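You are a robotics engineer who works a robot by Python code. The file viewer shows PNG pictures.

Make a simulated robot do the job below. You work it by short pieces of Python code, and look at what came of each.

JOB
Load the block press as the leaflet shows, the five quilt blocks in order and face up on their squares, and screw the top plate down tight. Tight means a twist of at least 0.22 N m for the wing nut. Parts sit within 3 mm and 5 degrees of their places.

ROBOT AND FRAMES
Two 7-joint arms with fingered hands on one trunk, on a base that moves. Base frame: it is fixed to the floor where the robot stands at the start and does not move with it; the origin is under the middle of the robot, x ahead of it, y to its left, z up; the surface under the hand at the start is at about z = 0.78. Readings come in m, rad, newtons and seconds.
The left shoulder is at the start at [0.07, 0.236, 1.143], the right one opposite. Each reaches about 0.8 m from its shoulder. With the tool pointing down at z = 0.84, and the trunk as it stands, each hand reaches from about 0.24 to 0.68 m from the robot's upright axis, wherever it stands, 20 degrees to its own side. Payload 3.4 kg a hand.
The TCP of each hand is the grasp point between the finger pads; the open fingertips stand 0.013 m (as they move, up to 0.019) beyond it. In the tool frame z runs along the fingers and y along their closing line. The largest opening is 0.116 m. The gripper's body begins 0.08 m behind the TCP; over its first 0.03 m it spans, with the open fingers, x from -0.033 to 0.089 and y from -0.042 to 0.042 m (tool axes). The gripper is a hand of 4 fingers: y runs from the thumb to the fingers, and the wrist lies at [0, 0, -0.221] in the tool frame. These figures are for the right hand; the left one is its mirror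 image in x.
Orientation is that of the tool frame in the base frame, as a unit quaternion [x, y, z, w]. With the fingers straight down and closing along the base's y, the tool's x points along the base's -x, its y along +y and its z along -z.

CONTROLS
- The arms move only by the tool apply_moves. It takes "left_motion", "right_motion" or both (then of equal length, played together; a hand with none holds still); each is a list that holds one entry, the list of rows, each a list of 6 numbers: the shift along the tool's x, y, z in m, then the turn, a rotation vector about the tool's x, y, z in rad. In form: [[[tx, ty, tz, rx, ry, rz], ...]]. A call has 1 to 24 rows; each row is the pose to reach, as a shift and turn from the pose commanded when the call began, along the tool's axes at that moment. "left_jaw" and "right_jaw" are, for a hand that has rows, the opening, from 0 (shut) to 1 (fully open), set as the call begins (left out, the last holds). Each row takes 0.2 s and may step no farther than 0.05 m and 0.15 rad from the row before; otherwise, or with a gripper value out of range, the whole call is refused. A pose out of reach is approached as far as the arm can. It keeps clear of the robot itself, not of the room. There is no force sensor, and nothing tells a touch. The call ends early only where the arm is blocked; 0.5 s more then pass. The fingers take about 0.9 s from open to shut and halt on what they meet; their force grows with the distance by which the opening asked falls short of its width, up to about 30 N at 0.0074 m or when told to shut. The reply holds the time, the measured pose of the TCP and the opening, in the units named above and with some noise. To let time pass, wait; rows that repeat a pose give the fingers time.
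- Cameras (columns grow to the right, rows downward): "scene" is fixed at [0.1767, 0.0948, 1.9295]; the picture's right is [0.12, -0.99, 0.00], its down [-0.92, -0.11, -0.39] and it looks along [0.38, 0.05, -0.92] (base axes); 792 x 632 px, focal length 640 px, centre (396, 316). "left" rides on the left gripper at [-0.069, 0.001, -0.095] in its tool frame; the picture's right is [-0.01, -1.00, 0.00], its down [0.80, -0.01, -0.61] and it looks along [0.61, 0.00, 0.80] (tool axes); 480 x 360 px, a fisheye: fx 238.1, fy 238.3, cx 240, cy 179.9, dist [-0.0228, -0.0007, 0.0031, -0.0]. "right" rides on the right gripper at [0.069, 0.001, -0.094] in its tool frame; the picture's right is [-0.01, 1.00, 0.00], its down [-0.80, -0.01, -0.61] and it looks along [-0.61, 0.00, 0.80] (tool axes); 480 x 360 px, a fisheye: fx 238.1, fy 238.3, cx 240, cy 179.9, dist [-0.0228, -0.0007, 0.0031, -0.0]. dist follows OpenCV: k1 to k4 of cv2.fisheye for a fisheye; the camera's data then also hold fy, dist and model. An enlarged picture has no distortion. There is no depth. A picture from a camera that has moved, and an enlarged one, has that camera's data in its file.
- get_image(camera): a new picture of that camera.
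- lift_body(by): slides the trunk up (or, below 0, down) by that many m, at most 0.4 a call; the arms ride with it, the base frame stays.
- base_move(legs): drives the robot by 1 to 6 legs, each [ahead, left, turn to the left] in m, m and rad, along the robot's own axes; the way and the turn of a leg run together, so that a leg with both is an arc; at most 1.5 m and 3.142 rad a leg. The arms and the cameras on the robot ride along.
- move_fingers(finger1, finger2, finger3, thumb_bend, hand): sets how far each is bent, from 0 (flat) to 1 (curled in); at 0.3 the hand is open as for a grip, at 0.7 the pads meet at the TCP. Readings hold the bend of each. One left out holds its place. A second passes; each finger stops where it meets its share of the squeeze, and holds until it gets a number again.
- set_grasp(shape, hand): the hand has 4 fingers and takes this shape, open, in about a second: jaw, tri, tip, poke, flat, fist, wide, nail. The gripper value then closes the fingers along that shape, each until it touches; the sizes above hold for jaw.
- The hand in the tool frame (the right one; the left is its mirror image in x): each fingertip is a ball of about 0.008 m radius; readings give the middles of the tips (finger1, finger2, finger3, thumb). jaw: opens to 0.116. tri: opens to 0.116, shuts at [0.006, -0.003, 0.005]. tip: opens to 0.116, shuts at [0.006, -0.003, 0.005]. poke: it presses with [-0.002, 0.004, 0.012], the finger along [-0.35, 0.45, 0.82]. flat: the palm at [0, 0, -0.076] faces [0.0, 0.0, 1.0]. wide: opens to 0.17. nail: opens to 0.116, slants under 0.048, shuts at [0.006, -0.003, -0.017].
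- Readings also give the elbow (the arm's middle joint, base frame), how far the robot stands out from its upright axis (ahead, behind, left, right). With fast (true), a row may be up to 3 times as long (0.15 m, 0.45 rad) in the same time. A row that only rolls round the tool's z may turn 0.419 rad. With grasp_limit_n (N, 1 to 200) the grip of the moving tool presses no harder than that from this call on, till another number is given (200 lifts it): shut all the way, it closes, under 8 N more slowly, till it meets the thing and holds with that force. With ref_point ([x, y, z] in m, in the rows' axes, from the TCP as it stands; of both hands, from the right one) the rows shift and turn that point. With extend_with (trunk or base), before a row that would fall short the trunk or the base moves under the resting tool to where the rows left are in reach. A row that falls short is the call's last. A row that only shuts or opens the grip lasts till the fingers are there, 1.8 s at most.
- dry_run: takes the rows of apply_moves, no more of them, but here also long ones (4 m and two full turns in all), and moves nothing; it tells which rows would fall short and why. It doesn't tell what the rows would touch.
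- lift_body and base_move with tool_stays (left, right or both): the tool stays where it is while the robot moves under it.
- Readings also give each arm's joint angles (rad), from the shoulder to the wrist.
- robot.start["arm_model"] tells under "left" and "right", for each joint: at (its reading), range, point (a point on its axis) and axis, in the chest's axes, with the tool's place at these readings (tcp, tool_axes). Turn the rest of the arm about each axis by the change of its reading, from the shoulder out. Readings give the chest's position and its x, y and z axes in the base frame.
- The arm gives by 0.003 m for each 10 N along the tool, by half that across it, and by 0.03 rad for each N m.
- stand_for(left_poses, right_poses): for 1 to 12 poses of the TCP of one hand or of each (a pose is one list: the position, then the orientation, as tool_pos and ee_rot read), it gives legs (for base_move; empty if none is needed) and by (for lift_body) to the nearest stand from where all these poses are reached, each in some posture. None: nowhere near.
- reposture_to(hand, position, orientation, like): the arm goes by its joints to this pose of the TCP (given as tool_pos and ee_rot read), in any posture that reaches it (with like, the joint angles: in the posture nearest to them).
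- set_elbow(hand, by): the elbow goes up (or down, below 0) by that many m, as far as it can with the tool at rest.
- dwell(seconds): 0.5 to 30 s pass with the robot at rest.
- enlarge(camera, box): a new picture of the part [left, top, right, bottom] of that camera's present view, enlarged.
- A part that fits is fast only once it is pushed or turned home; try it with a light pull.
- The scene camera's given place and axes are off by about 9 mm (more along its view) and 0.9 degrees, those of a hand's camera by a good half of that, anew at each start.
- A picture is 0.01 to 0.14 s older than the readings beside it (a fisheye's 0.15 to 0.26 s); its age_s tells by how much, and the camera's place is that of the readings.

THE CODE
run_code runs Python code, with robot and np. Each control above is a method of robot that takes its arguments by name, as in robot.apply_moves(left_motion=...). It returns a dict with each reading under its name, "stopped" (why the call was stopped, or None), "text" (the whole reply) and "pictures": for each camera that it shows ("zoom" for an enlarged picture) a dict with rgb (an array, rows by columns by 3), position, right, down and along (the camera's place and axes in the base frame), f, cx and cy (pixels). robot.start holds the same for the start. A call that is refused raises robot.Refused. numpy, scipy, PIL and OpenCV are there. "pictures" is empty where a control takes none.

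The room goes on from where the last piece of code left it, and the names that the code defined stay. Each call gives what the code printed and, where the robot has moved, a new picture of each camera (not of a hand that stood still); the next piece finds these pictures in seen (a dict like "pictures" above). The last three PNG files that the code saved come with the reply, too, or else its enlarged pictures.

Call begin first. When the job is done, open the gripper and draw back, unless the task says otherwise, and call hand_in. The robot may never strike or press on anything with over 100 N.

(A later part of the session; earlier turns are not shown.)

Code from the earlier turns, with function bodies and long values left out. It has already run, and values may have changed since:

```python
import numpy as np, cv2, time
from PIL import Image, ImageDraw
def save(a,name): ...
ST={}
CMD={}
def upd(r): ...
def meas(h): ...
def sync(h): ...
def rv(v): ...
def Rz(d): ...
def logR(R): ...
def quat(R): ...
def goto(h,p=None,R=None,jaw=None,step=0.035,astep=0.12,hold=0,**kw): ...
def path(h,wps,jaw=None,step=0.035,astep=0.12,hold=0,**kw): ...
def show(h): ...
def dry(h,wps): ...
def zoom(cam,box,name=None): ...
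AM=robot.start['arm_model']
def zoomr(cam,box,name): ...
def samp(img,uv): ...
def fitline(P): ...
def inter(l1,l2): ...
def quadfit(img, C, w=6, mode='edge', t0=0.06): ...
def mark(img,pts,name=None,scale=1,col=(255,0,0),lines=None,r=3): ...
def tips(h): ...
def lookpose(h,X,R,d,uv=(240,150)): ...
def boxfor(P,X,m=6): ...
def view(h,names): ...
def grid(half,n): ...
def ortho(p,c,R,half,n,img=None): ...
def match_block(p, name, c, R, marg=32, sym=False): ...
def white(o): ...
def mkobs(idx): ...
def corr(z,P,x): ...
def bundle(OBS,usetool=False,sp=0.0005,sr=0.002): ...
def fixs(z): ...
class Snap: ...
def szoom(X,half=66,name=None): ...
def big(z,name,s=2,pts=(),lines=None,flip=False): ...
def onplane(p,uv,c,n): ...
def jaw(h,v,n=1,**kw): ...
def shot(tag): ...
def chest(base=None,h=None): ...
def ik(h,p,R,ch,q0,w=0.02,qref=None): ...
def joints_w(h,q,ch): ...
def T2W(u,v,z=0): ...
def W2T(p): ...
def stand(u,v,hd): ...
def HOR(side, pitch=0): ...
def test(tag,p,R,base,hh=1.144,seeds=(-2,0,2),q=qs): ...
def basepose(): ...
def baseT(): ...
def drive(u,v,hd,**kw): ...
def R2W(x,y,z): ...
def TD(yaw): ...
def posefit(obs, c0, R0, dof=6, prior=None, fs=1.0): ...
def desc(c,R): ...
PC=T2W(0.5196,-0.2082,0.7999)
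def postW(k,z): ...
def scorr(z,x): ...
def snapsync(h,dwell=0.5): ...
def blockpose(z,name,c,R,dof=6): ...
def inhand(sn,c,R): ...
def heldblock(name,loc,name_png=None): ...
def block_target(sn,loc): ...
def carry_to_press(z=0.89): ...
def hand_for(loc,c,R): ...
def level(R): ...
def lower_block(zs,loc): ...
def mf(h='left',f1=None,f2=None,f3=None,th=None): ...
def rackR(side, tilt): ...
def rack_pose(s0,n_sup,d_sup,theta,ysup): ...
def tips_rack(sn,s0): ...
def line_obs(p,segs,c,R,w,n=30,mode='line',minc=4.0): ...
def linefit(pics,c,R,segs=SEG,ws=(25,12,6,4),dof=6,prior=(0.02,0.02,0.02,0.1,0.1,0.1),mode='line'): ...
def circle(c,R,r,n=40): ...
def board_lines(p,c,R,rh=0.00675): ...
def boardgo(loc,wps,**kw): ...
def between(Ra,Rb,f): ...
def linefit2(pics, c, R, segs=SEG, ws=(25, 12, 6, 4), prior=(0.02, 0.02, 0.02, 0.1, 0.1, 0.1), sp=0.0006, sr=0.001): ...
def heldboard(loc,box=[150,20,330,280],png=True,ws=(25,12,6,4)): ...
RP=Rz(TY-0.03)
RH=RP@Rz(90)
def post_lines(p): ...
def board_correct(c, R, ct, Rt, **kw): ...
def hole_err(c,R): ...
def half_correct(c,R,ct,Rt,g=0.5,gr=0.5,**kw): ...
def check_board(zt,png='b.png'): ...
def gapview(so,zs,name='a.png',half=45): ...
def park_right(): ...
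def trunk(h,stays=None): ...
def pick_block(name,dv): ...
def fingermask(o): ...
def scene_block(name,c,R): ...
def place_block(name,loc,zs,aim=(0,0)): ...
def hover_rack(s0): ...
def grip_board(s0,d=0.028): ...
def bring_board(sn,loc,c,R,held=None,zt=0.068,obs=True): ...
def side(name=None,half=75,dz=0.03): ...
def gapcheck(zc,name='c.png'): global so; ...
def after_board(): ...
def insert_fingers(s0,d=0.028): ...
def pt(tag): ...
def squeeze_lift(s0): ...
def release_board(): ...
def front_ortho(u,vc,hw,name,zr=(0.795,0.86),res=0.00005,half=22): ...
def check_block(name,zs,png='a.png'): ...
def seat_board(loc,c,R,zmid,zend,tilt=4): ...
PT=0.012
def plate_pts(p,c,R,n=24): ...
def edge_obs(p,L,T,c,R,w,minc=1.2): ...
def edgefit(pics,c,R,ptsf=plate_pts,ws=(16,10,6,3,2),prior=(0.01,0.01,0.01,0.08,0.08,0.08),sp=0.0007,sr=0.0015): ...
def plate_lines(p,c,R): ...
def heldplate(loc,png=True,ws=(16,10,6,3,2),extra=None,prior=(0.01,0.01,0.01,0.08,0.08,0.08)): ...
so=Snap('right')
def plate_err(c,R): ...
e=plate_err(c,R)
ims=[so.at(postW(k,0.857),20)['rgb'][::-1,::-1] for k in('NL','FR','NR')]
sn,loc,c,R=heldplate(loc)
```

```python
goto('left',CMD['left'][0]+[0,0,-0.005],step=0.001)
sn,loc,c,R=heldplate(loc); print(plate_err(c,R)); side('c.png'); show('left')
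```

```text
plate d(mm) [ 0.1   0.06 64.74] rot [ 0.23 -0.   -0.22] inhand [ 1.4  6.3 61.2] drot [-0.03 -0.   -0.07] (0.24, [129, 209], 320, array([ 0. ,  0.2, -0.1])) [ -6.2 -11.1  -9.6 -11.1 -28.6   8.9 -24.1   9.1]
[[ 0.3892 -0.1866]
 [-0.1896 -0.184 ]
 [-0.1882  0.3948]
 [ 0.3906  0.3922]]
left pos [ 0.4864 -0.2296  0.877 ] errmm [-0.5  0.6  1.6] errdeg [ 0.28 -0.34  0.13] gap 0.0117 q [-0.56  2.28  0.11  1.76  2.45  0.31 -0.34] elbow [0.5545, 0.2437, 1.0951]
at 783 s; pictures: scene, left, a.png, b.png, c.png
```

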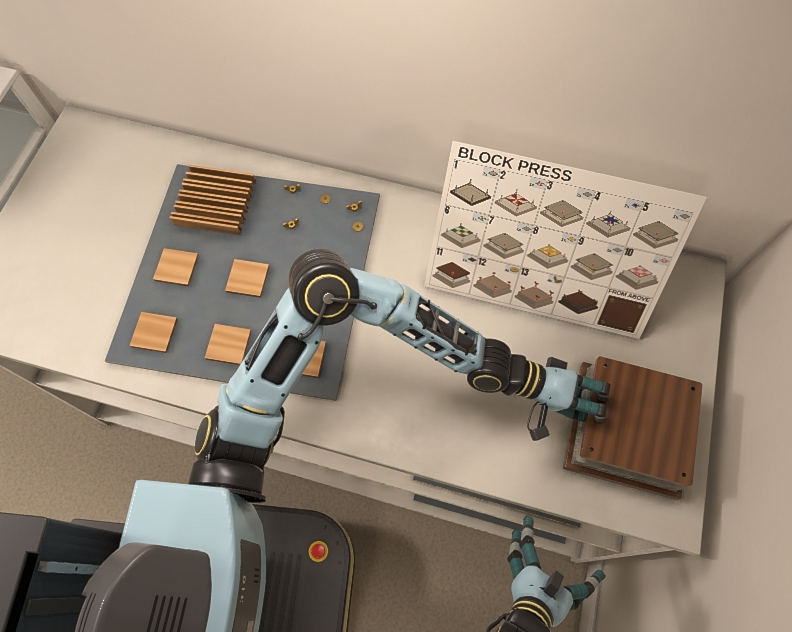

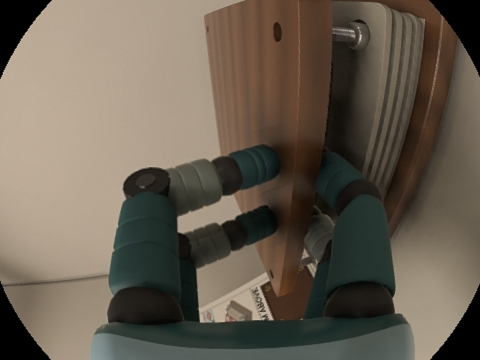

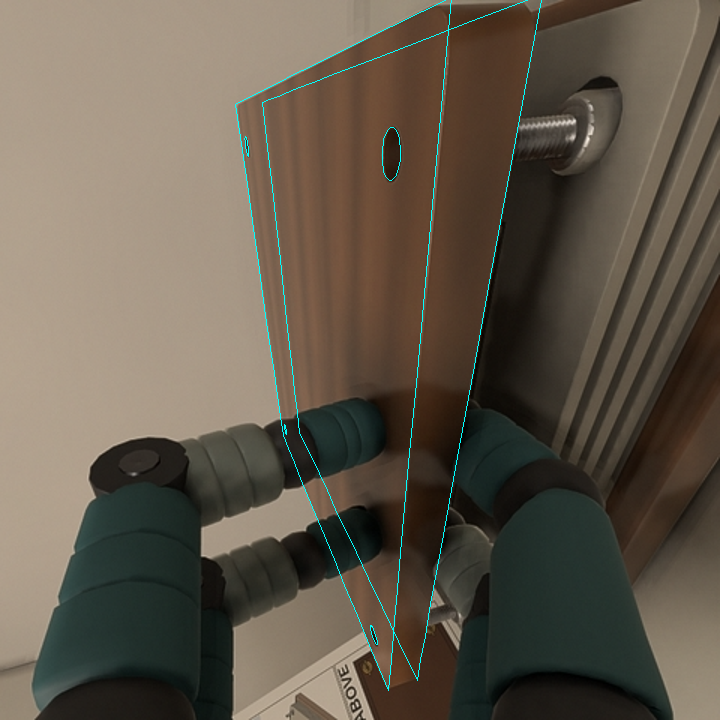

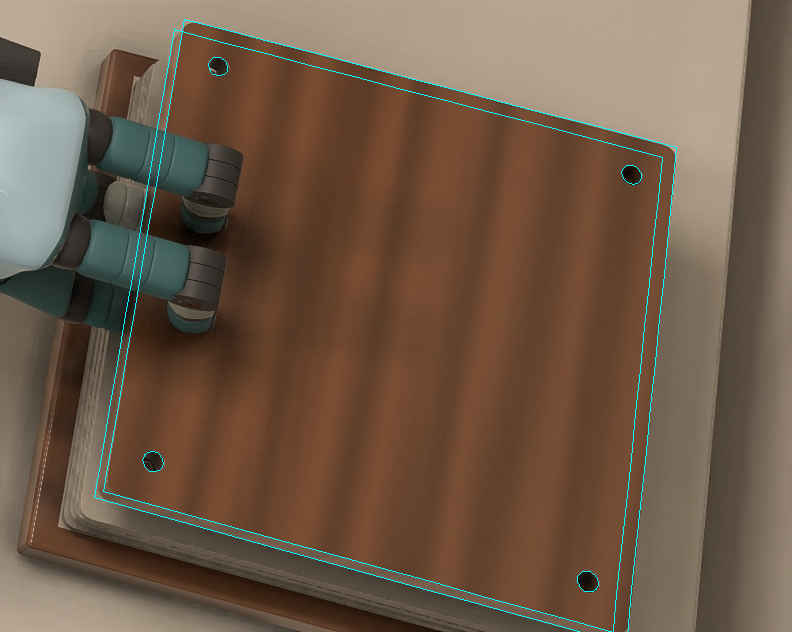

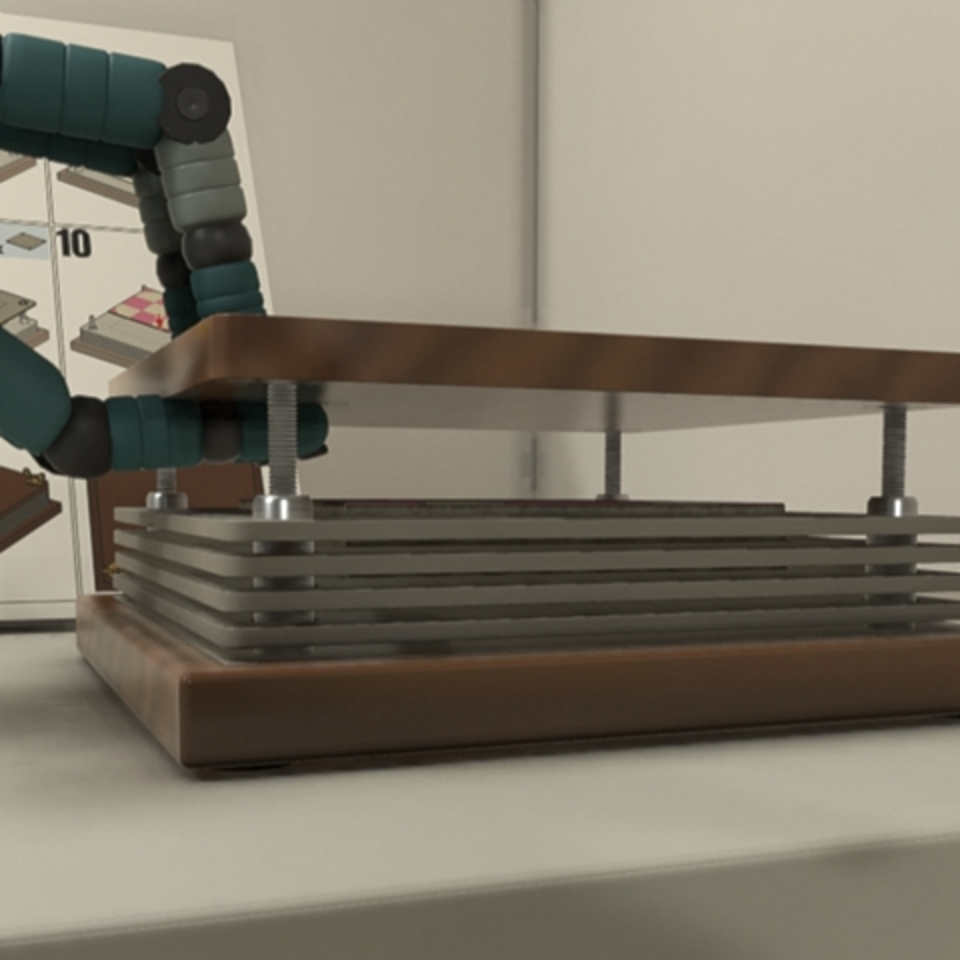

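```python
goto('left',CMD['left'][0]+[0,0,-0.0045],step=0.001)
sn,loc,c,R=heldplate(loc); print(plate_err(c,R)); side('c.png'); show('left')
```

```text
plate d(mm) [-0.21 -0.13 60.8 ] rot [ 0.3  -0.04 -0.23] inhand [ 1.3  6.2 60.9] drot [0.08 0.   0.04] (0.23, [128, 211], 319, array([-0.7,  0.1,  0.1])) [ -6.2 -11.1  -9.6 -11.1 -28.6   8.9 -24.1   9.1]
[[ 0.0908 -0.3619]
 [-0.5025 -0.3583]
 [-0.501   0.2356]
 [ 0.0923  0.232 ]]
left pos [ 0.4858 -0.229   0.8722] errmm [-1.1  1.2  1.3] errdeg [ 0.28 -0.34  0.13] gap 0.0117 q [-0.57  2.28  0.11  1.76  2.44  0.32 -0.34] elbow [0.5548, 0.2416, 1.0931]
at 785 s; pictures: scene, left, a.png, b.png, c.png
```

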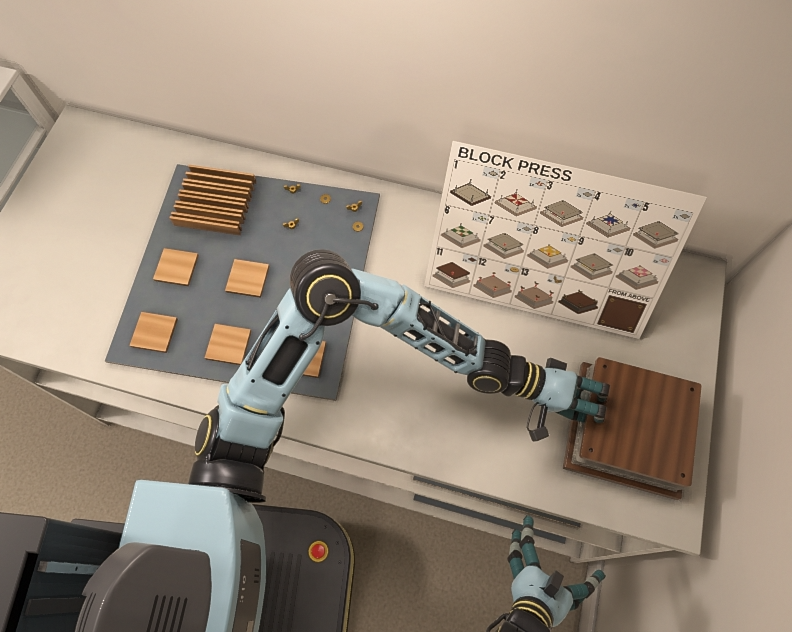

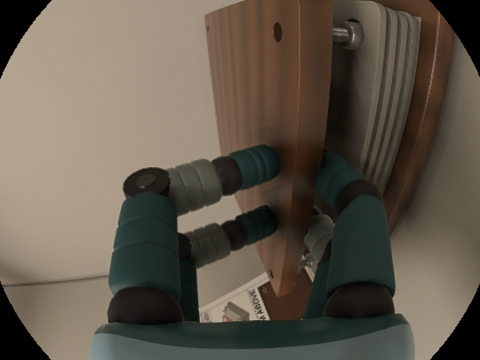

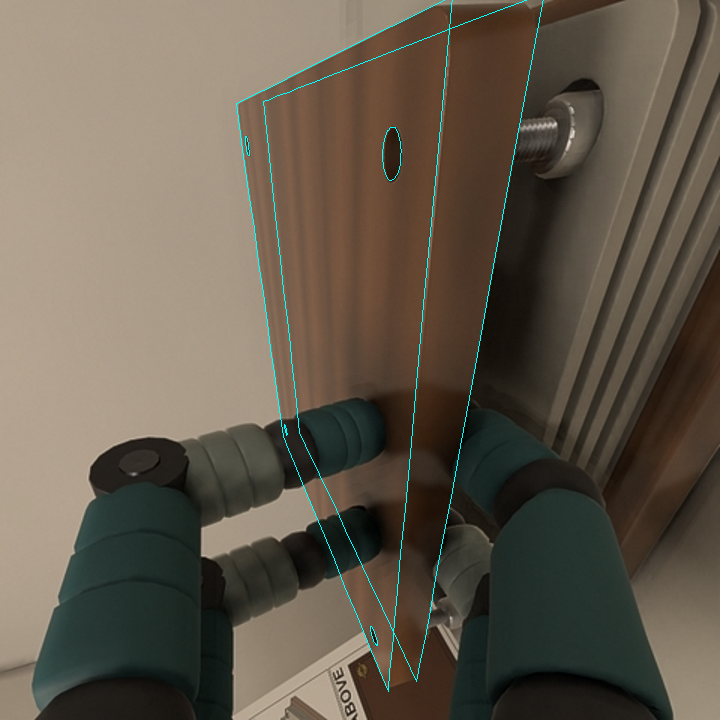

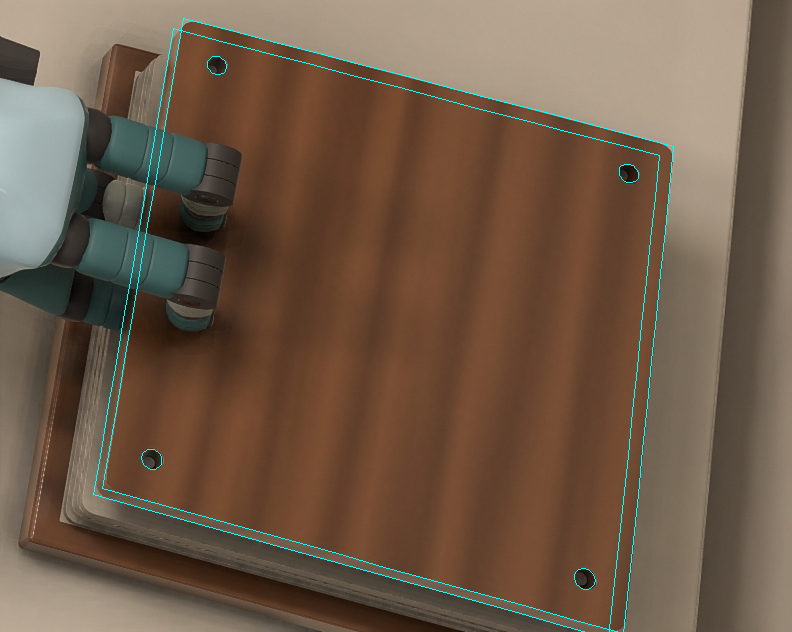

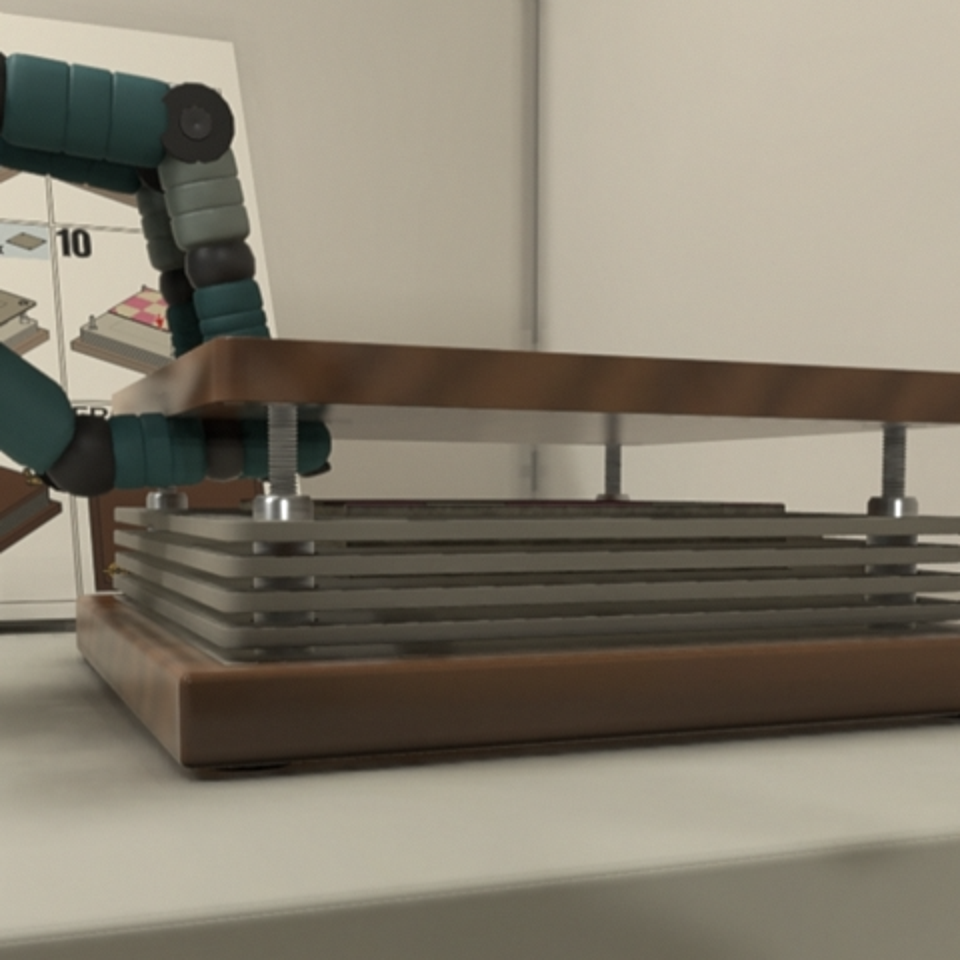

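```python
piv=c+T2W(0,0.06,-0.006); D=rv(T2W(1,0,0)*np.radians(2.5))
p0,R0=CMD['left']; p1=p0+[0,0,-0.0025]; piv1=piv+[0,0,-0.0025]
path('left',[(p1,R0),(piv1+D@(p1-piv1),D@R0)],step=0.001,astep=0.006)
sn,loc,c,R=heldplate(loc); print(plate_err(c,R)); side('c.png'); show('left')
```

```text
plate d(mm) [-0.16 -0.14 56.15] rot [ 2.4  -0.01 -0.08] inhand [ 1.4  6.2 60.9] drot [-0.04  0.03 -0.  ] (0.26, [129, 207], 309, array([-0.1, -0.2, -0.1])) [ -6.2 -11.1  -9.6 -11.1 -28.6   8.9 -24.1   9.1]
[[-0.0622  0.1945]
 [-0.2588  0.3258]
 [-0.2585  0.524 ]
 [-0.062   0.3927]]
left pos [ 0.4856 -0.2301  0.8704] errmm [-1.2  0.8  2. ] errdeg [-0.08 -0.21  0.27] gap 0.0117 q [-0.56  2.31  0.1   1.75  2.46  0.28 -0.33] elbow [0.5516, 0.2423, 1.1]
at 788 s; pictures: scene, a.png, b.png, c.png
```

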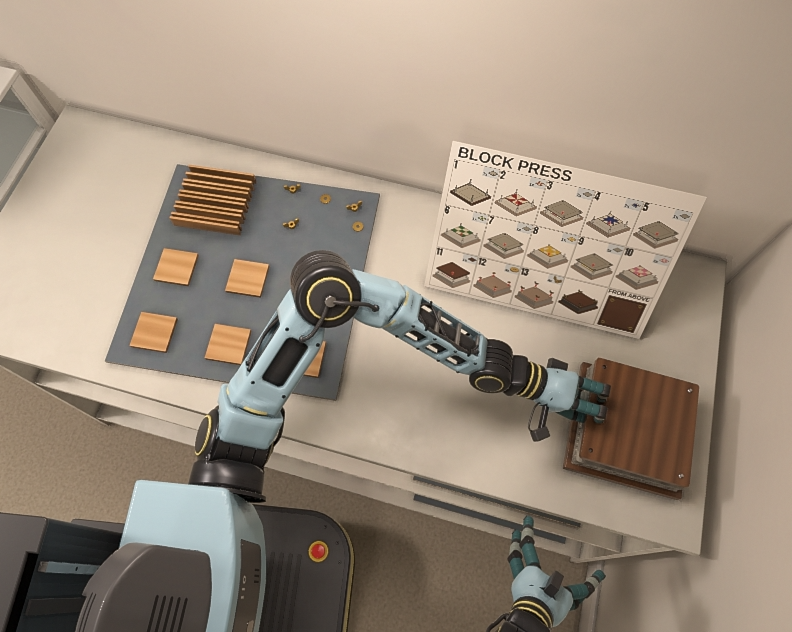

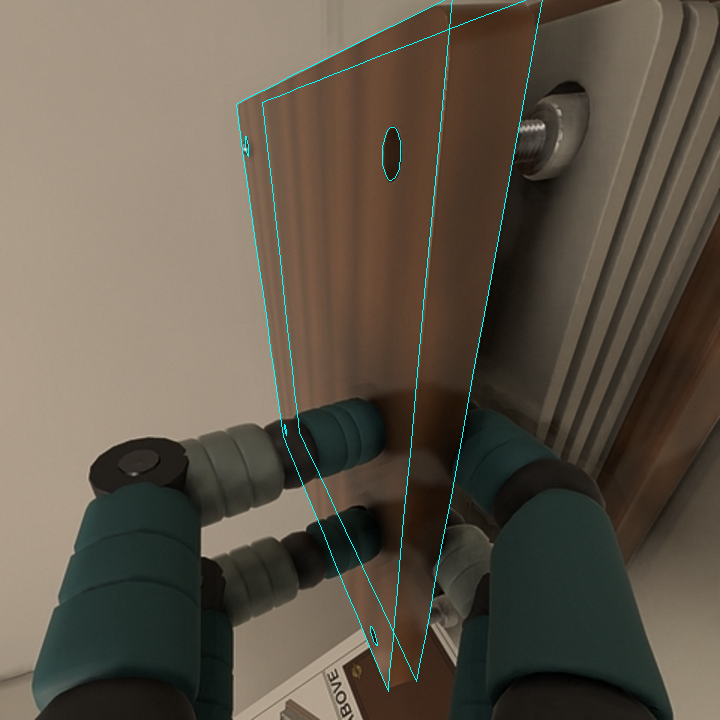

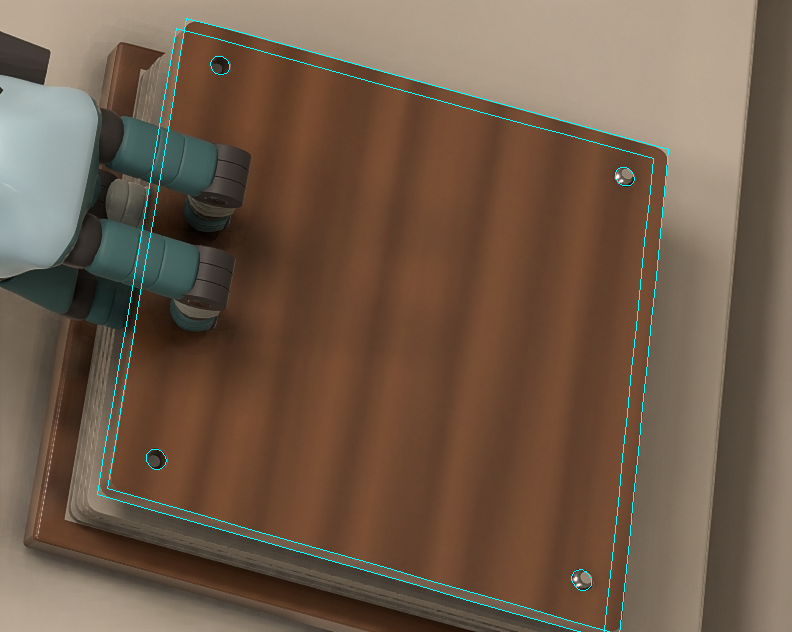

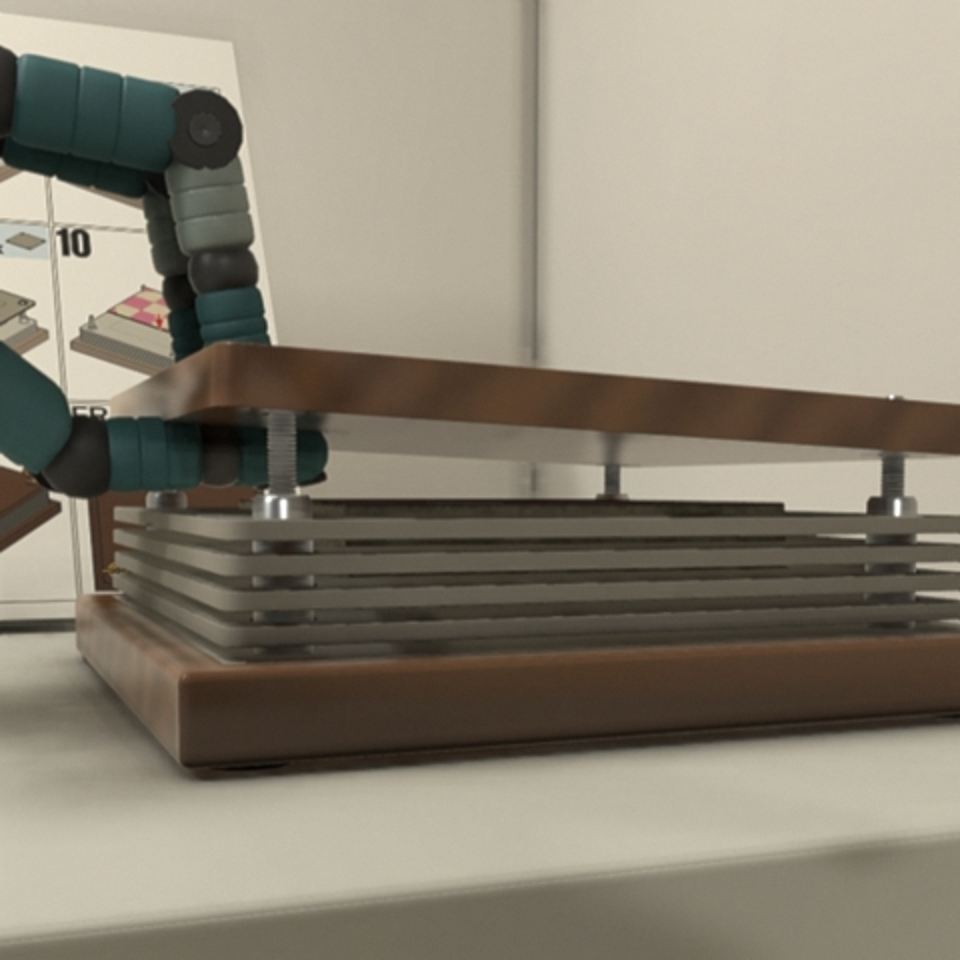

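```python
release_board(); z=szoom(PC+[0,0,0.044],84,'b.png'); side('c.png'); show('left')
```

```text
open [0.66, 0.66, 0.54, 0.65] [ 13.9   2.5  14.7   3.6 -30.    9.6 -25.   10.4]
left pos [ 0.5    -0.1434  0.8793] errmm [-1.1  0.6  0.9] errdeg [ 0.35 -0.07  0.15] gap 0.0234 q [-0.08  2.22 -0.3   2.07  2.43  0.29 -0.41] elbow [0.5699, 0.3235, 1.1114]
at 797 s; pictures: scene, left, a.png, b.png, c.png
```

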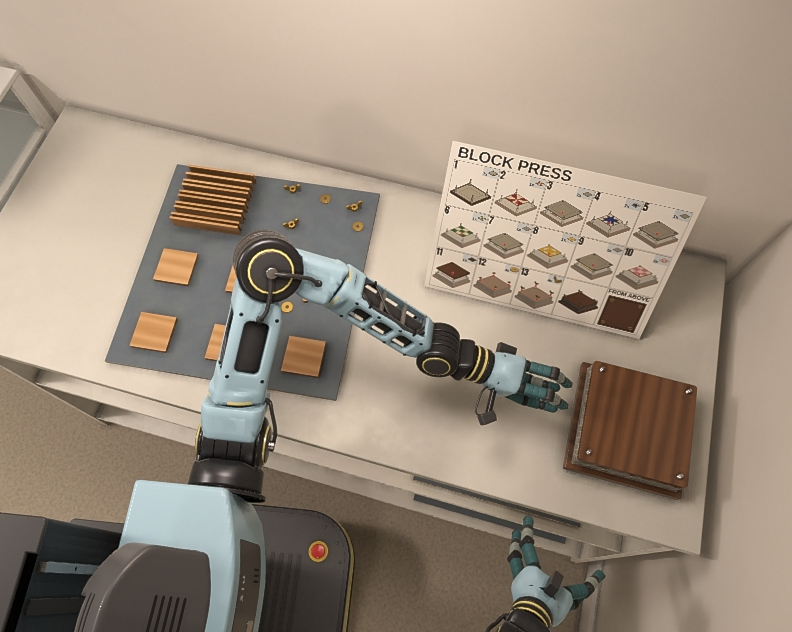

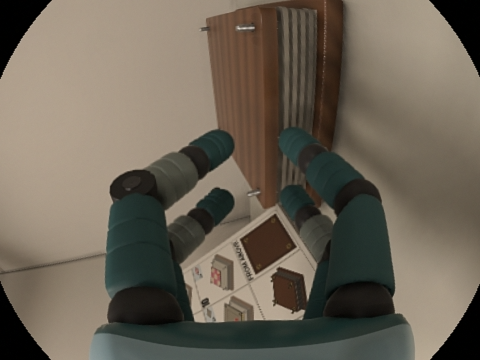

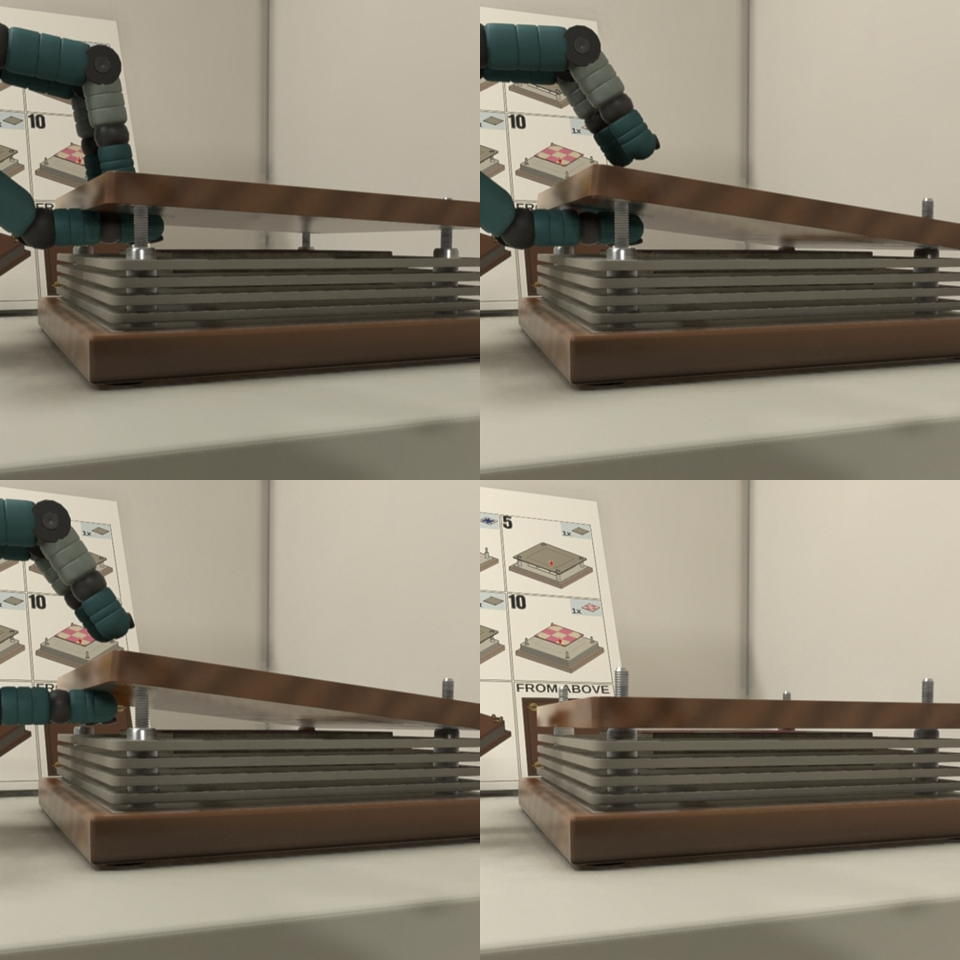

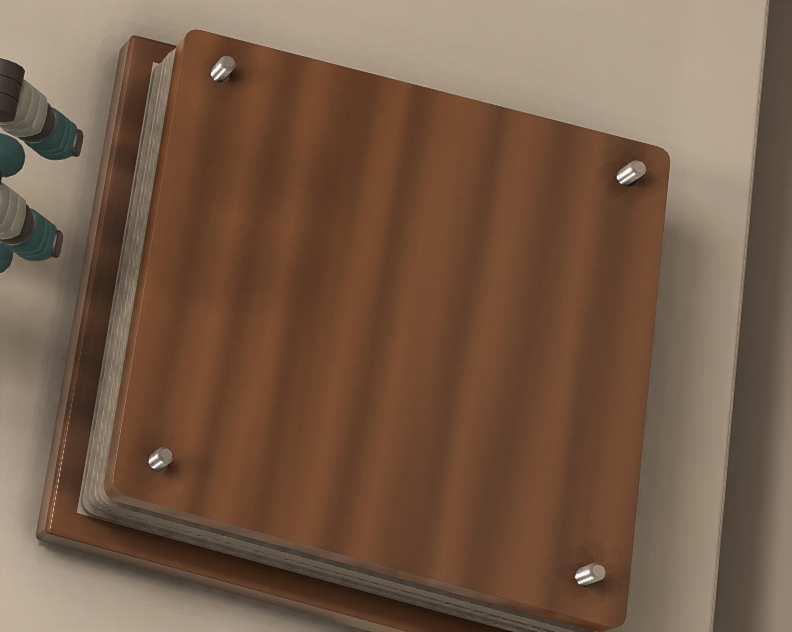

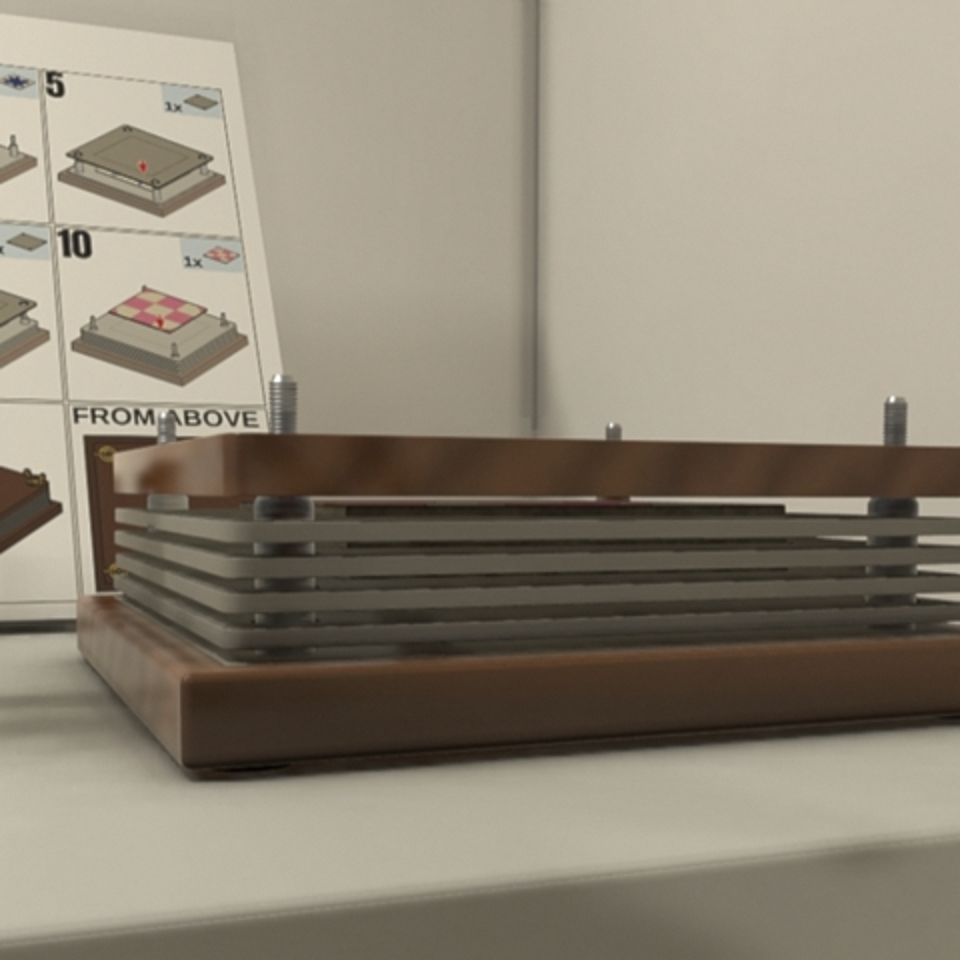

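```python
zs=szoom(PC+[0,0,0.044],84)
zr=so.at(PC+[0,0,0.03],90)
(cp,Rp),hp,info=edgefit([(zs,None),(zr,0)],PC+[0,0,0.044],RP@Rz(90),ws=(8,5,3,2))
print((W2T(cp-PC)*1000).round(2),np.degrees(logR(RP.T@Rp@Rz(-90))).round(2),info)
park_right()
print(dry('left',[(T2W(0.52,0.02,0.90),HOR(1,50)),(T2W(0.52,0.12,0.92),TD(135))]))
print(ST['stands out'])
print(np.array(AM['left']['range']))
```

```text
[ 0.14 -0.78 43.03] [0.04 0.01 0.15] (0.33, [196, 94], 252, array([ 0.1, -0.1, -0.3]))
every row is in reach
left fingertips at the last pose, as now bent (base frame): [[0.509, 0.043, 0.916], [0.532, 0.012, 0.917], [0.567, 0.037, 0.912], [0.54, 0.065, 0.911]]
[0.601, 0.263, 0.531, 0.521]
[[-1.1519  2.9671]
 [-0.4014  2.5656]
 [-2.5656  2.5656]
 [ 0.0349  2.5133]
 [-2.8623  2.8623]
 [-2.0071  2.0071]
 [-3.002   3.002 ]]
at 800 s; pictures: scene, right, 1259_zoom.png, 1260_zoom.png
```

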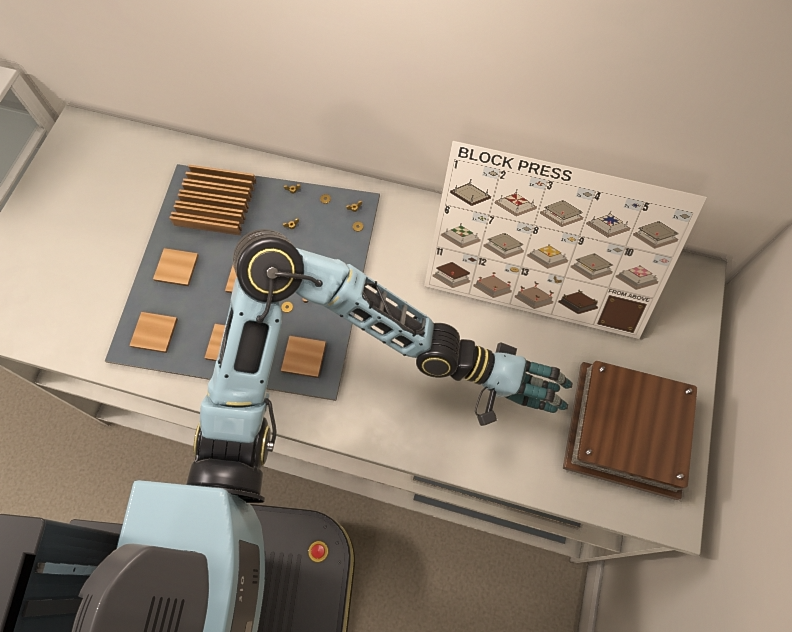

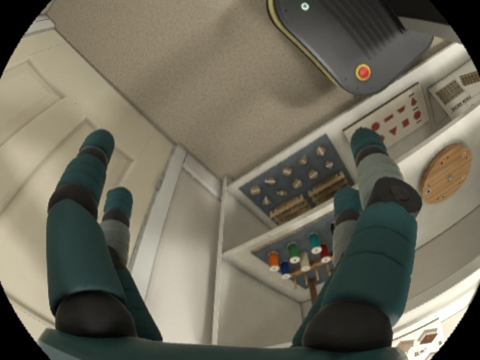

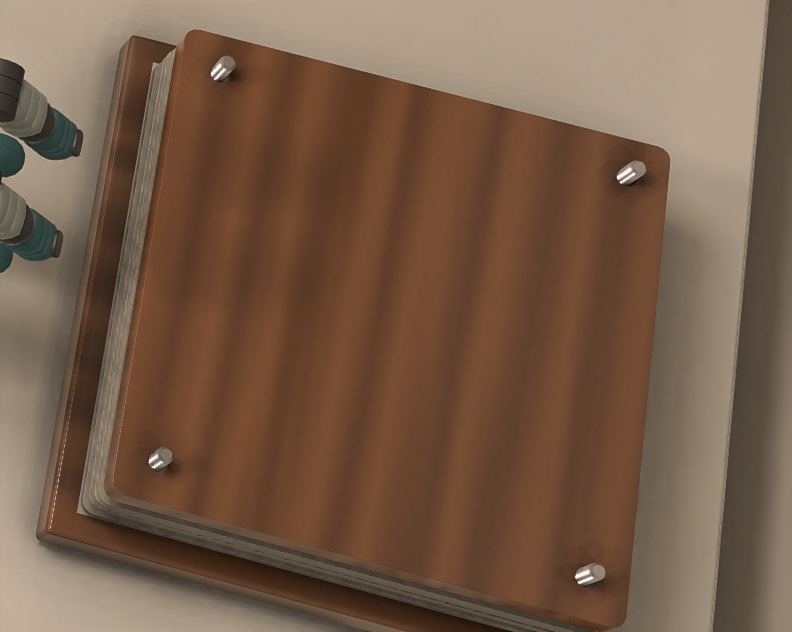

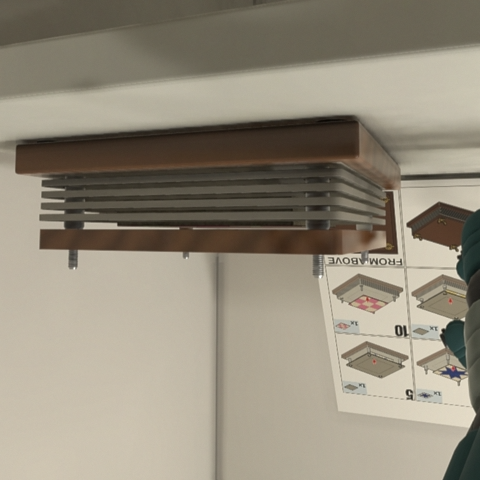

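```python
goto('left',T2W(0.52,-0.02,0.90))
trunk(1.144); show('left')
path('left',[(T2W(0.52,0.02,1.02),HOR(1,50))]); show('left')
path('left',[(T2W(0.52,0.12,0.96),TD(135))]); show('left')
goto('left',T2W(0.50,0.12,0.94),TD(180)); show('left')
```

```text
left pos [ 0.5101 -0.103   1.0888] errmm [0. 0. 0.] errdeg [0. 0. 0.] gap 0.0234 q [ 0.23  2.23 -0.52  2.18  2.37  0.2  -0.39] elbow [0.572, 0.3763, 1.2974]
left pos [ 0.5142 -0.0647  1.0206] errmm [-2.2 -0.4  0.6] errdeg [-0.51 -0.07 -0.06] gap 0.0234 q [ 0.07  2.35 -0.37  2.08  2.29 -0.33 -0.09] elbow [0.5477, 0.351, 1.3301]
left pos [0.5334 0.0336 0.9586] errmm [ 0.8 -0.8 -1.4] errdeg [-0.46  0.11 -0.11] gap 0.0234 q [-0.14  2.28 -0.17  1.94  2.18 -1.06 -0.76] elbow [0.5577, 0.3141, 1.3127]
left pos [0.5122 0.0359 0.9392] errmm [-0.6 -1.7 -0.8] errdeg [-0.25 -0.21 -0.1 ] gap 0.0234 q [-0.2   2.28 -0.13  2.    2.14 -1.    0.11] elbow [0.5602, 0.3039, 1.3119]
at 810 s; pictures: scene, right, left
```

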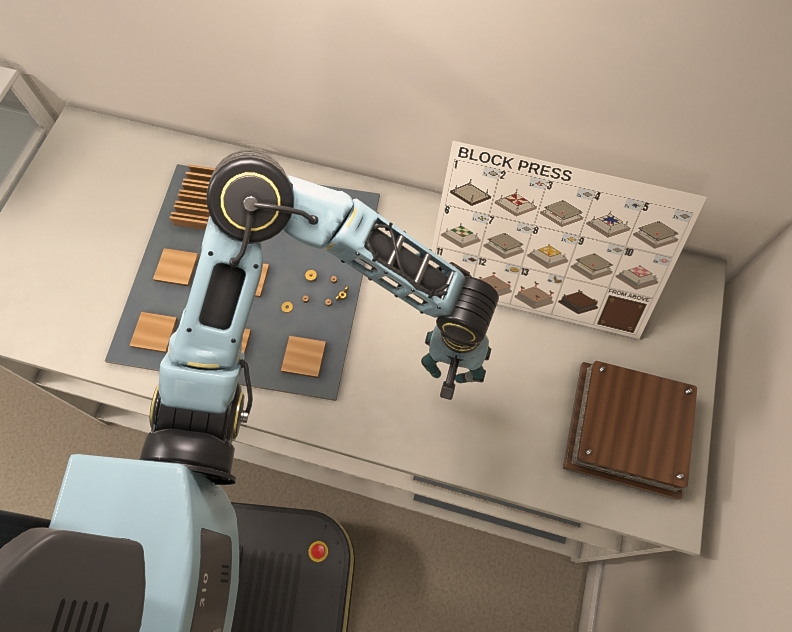

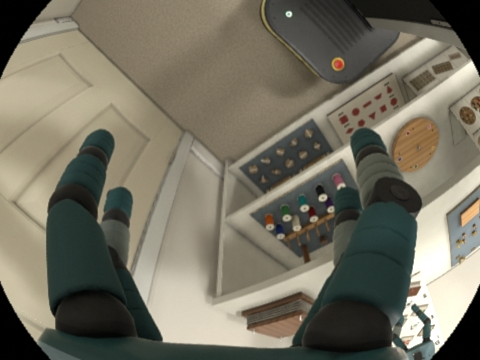

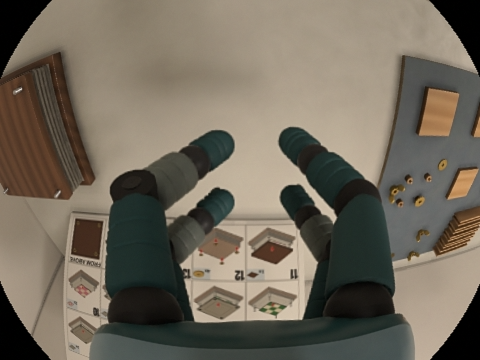

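```python
upd(robot.set_elbow(hand='left',by=-0.25)); show('left')
sync('left'); goto('left',T2W(0.50,0.12,0.94),TD(180),jaw=1.0)
sn=Snap('left')
z=zoom('scene',[425,250,650,345]); big(z,'a.png',1.5)
z=zoom('scene',[265,170,385,320]); big(z,'b.png',1.5)
```

```text
left pos [0.5118 0.0358 0.9395] errmm [-1.  -1.8 -0.5] errdeg [-0.11  0.01  0.01] gap 0.0234 q [-0.59  1.65  0.65  2.    1.66 -1.59  0.3 ] elbow [0.6216, 0.3263, 1.1495]
at 813 s; pictures: scene, left, a.png, b.png
```

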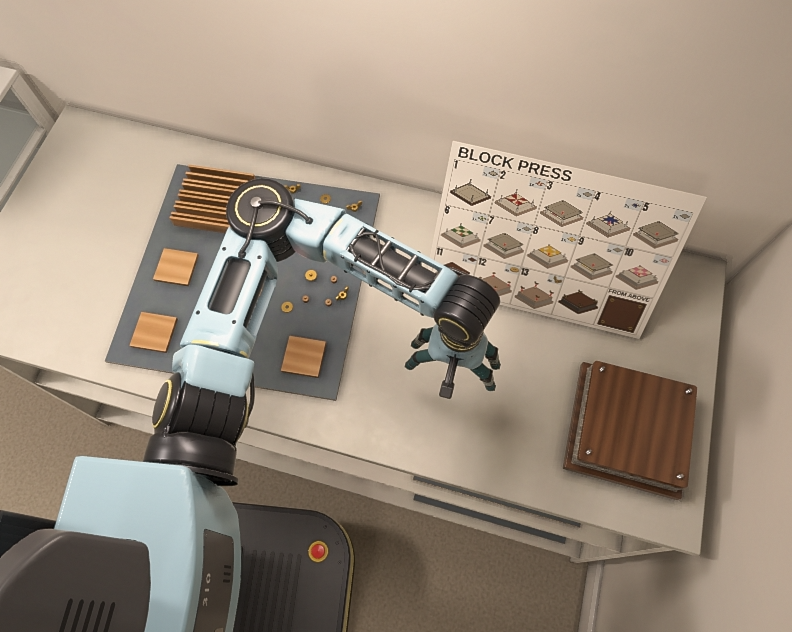

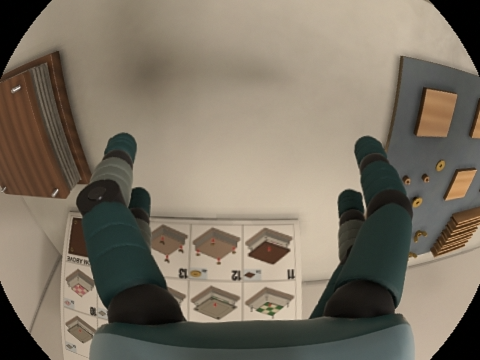

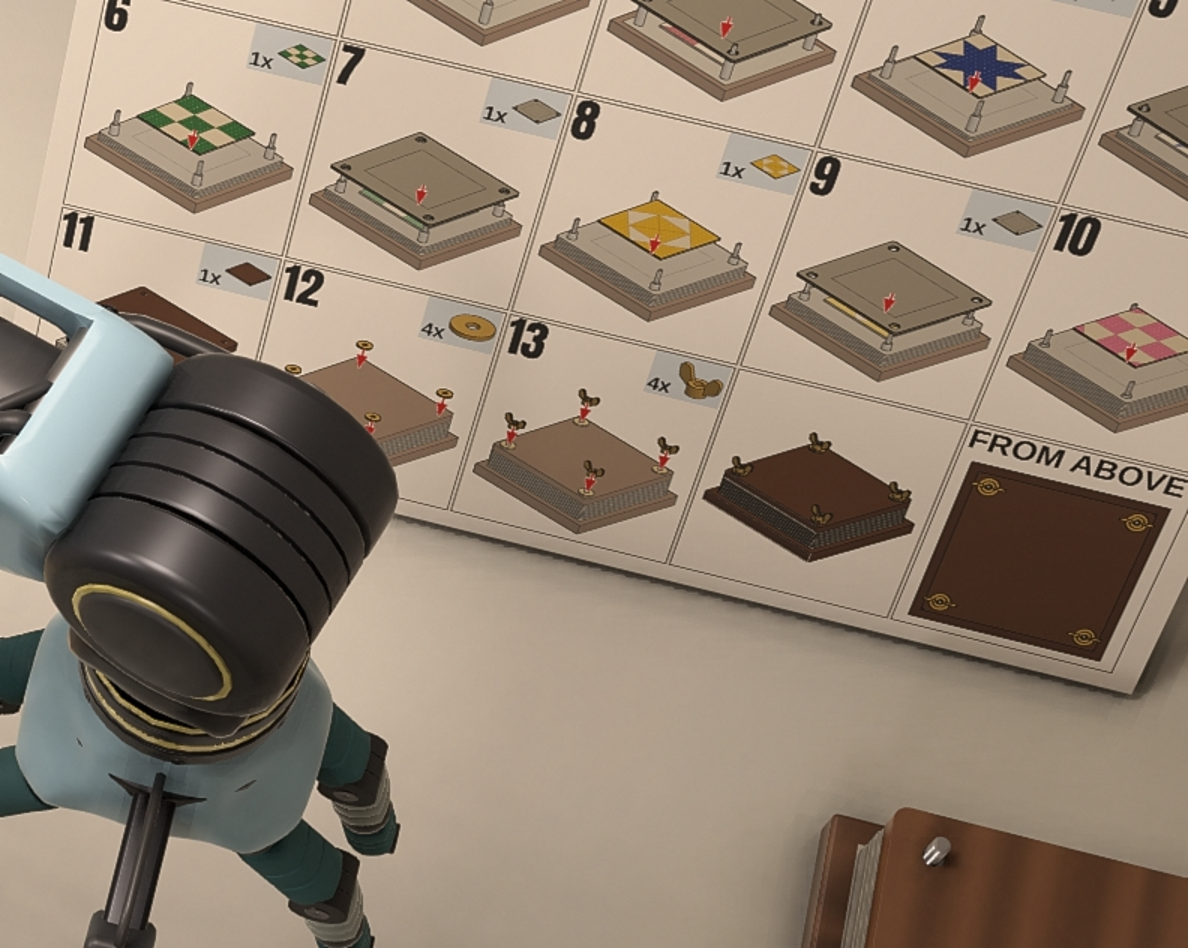

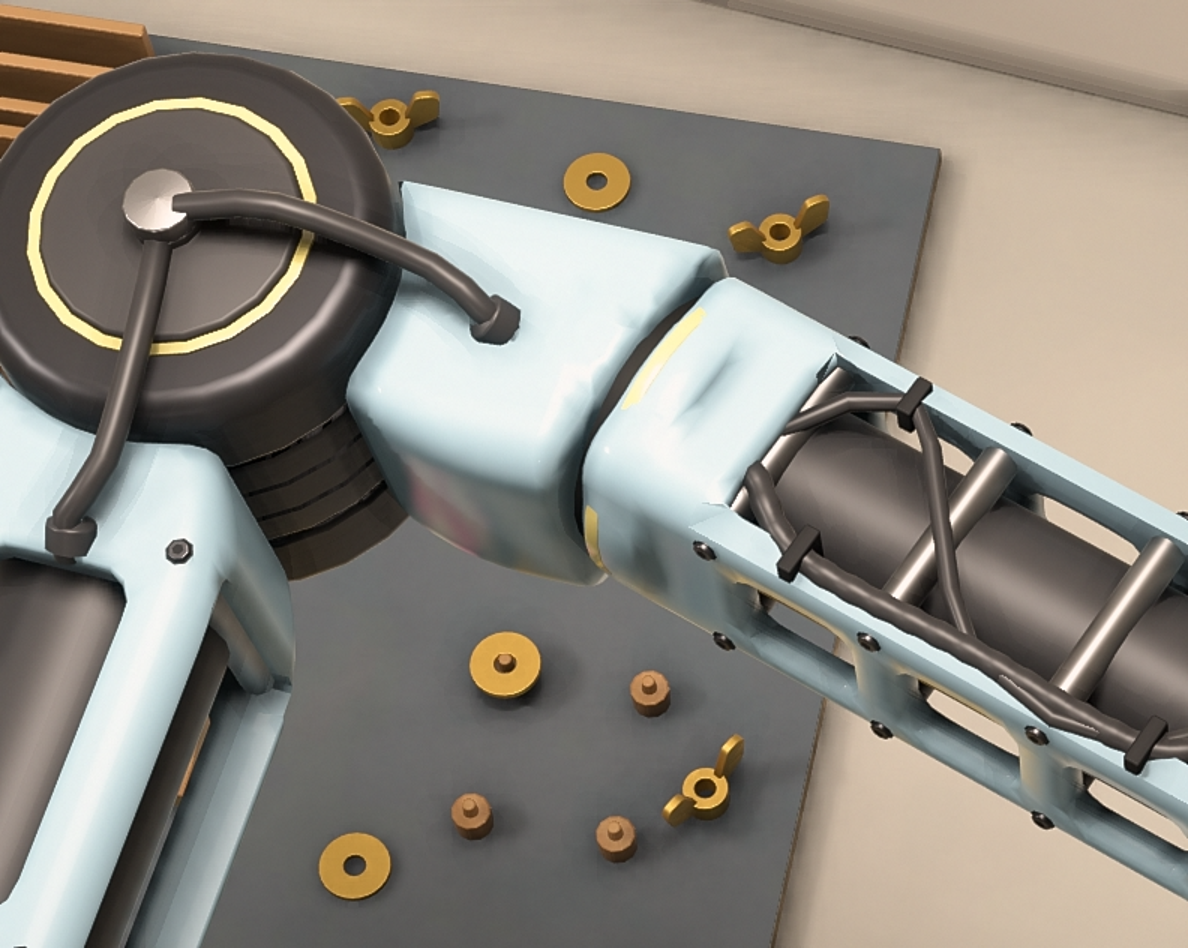

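```python
r=upd(robot.reposture_to(hand='left',position=[float(x) for x in T2W(0.50,0.14,0.97)],orientation=quat(TD(180)),like=[1.3,1.2,-1.3,2.0,1.5,-1.6,0.3])); sync('left'); show('left')
drive(0.04,0.70,-80); print(W2T(meas('left')[0]))
upd(robot.set_grasp(shape='nail',hand='left')); sync('left')
goto('left',T2W(0.60,0.42,0.88),TD(180)); show('left'); print(tips('left'))
```

```text
left pos [0.5161 0.0576 0.9703] errmm [0. 0. 0.] errdeg [0. 0. 0.] gap 0.1159 q [-0.68  1.55  0.87  2.05  1.65 -1.74  0.3 ] elbow [0.6205, 0.3419, 1.1355]
base T [  0.0397   0.6985 -79.7947] out [0.458, 0.263, 0.572, 0.521]
[0.4996 0.3979 0.9679]
left pos [0.6599 0.3195 0.8815] errmm [-0.1  2.   1.5] errdeg [-0.09  0.35  0.24] gap 0.1159 q [-0.74  1.4   0.74  1.8   1.45 -1.59 -0.06] elbow [0.6604, 0.6259, 1.1017]
[[-0.0184  0.0665  0.0055]
 [ 0.0185  0.066   0.0046]
 [ 0.0187 -0.066   0.0049]
 [-0.0187 -0.0657  0.0044]]
at 821 s; pictures: scene, right, left
```

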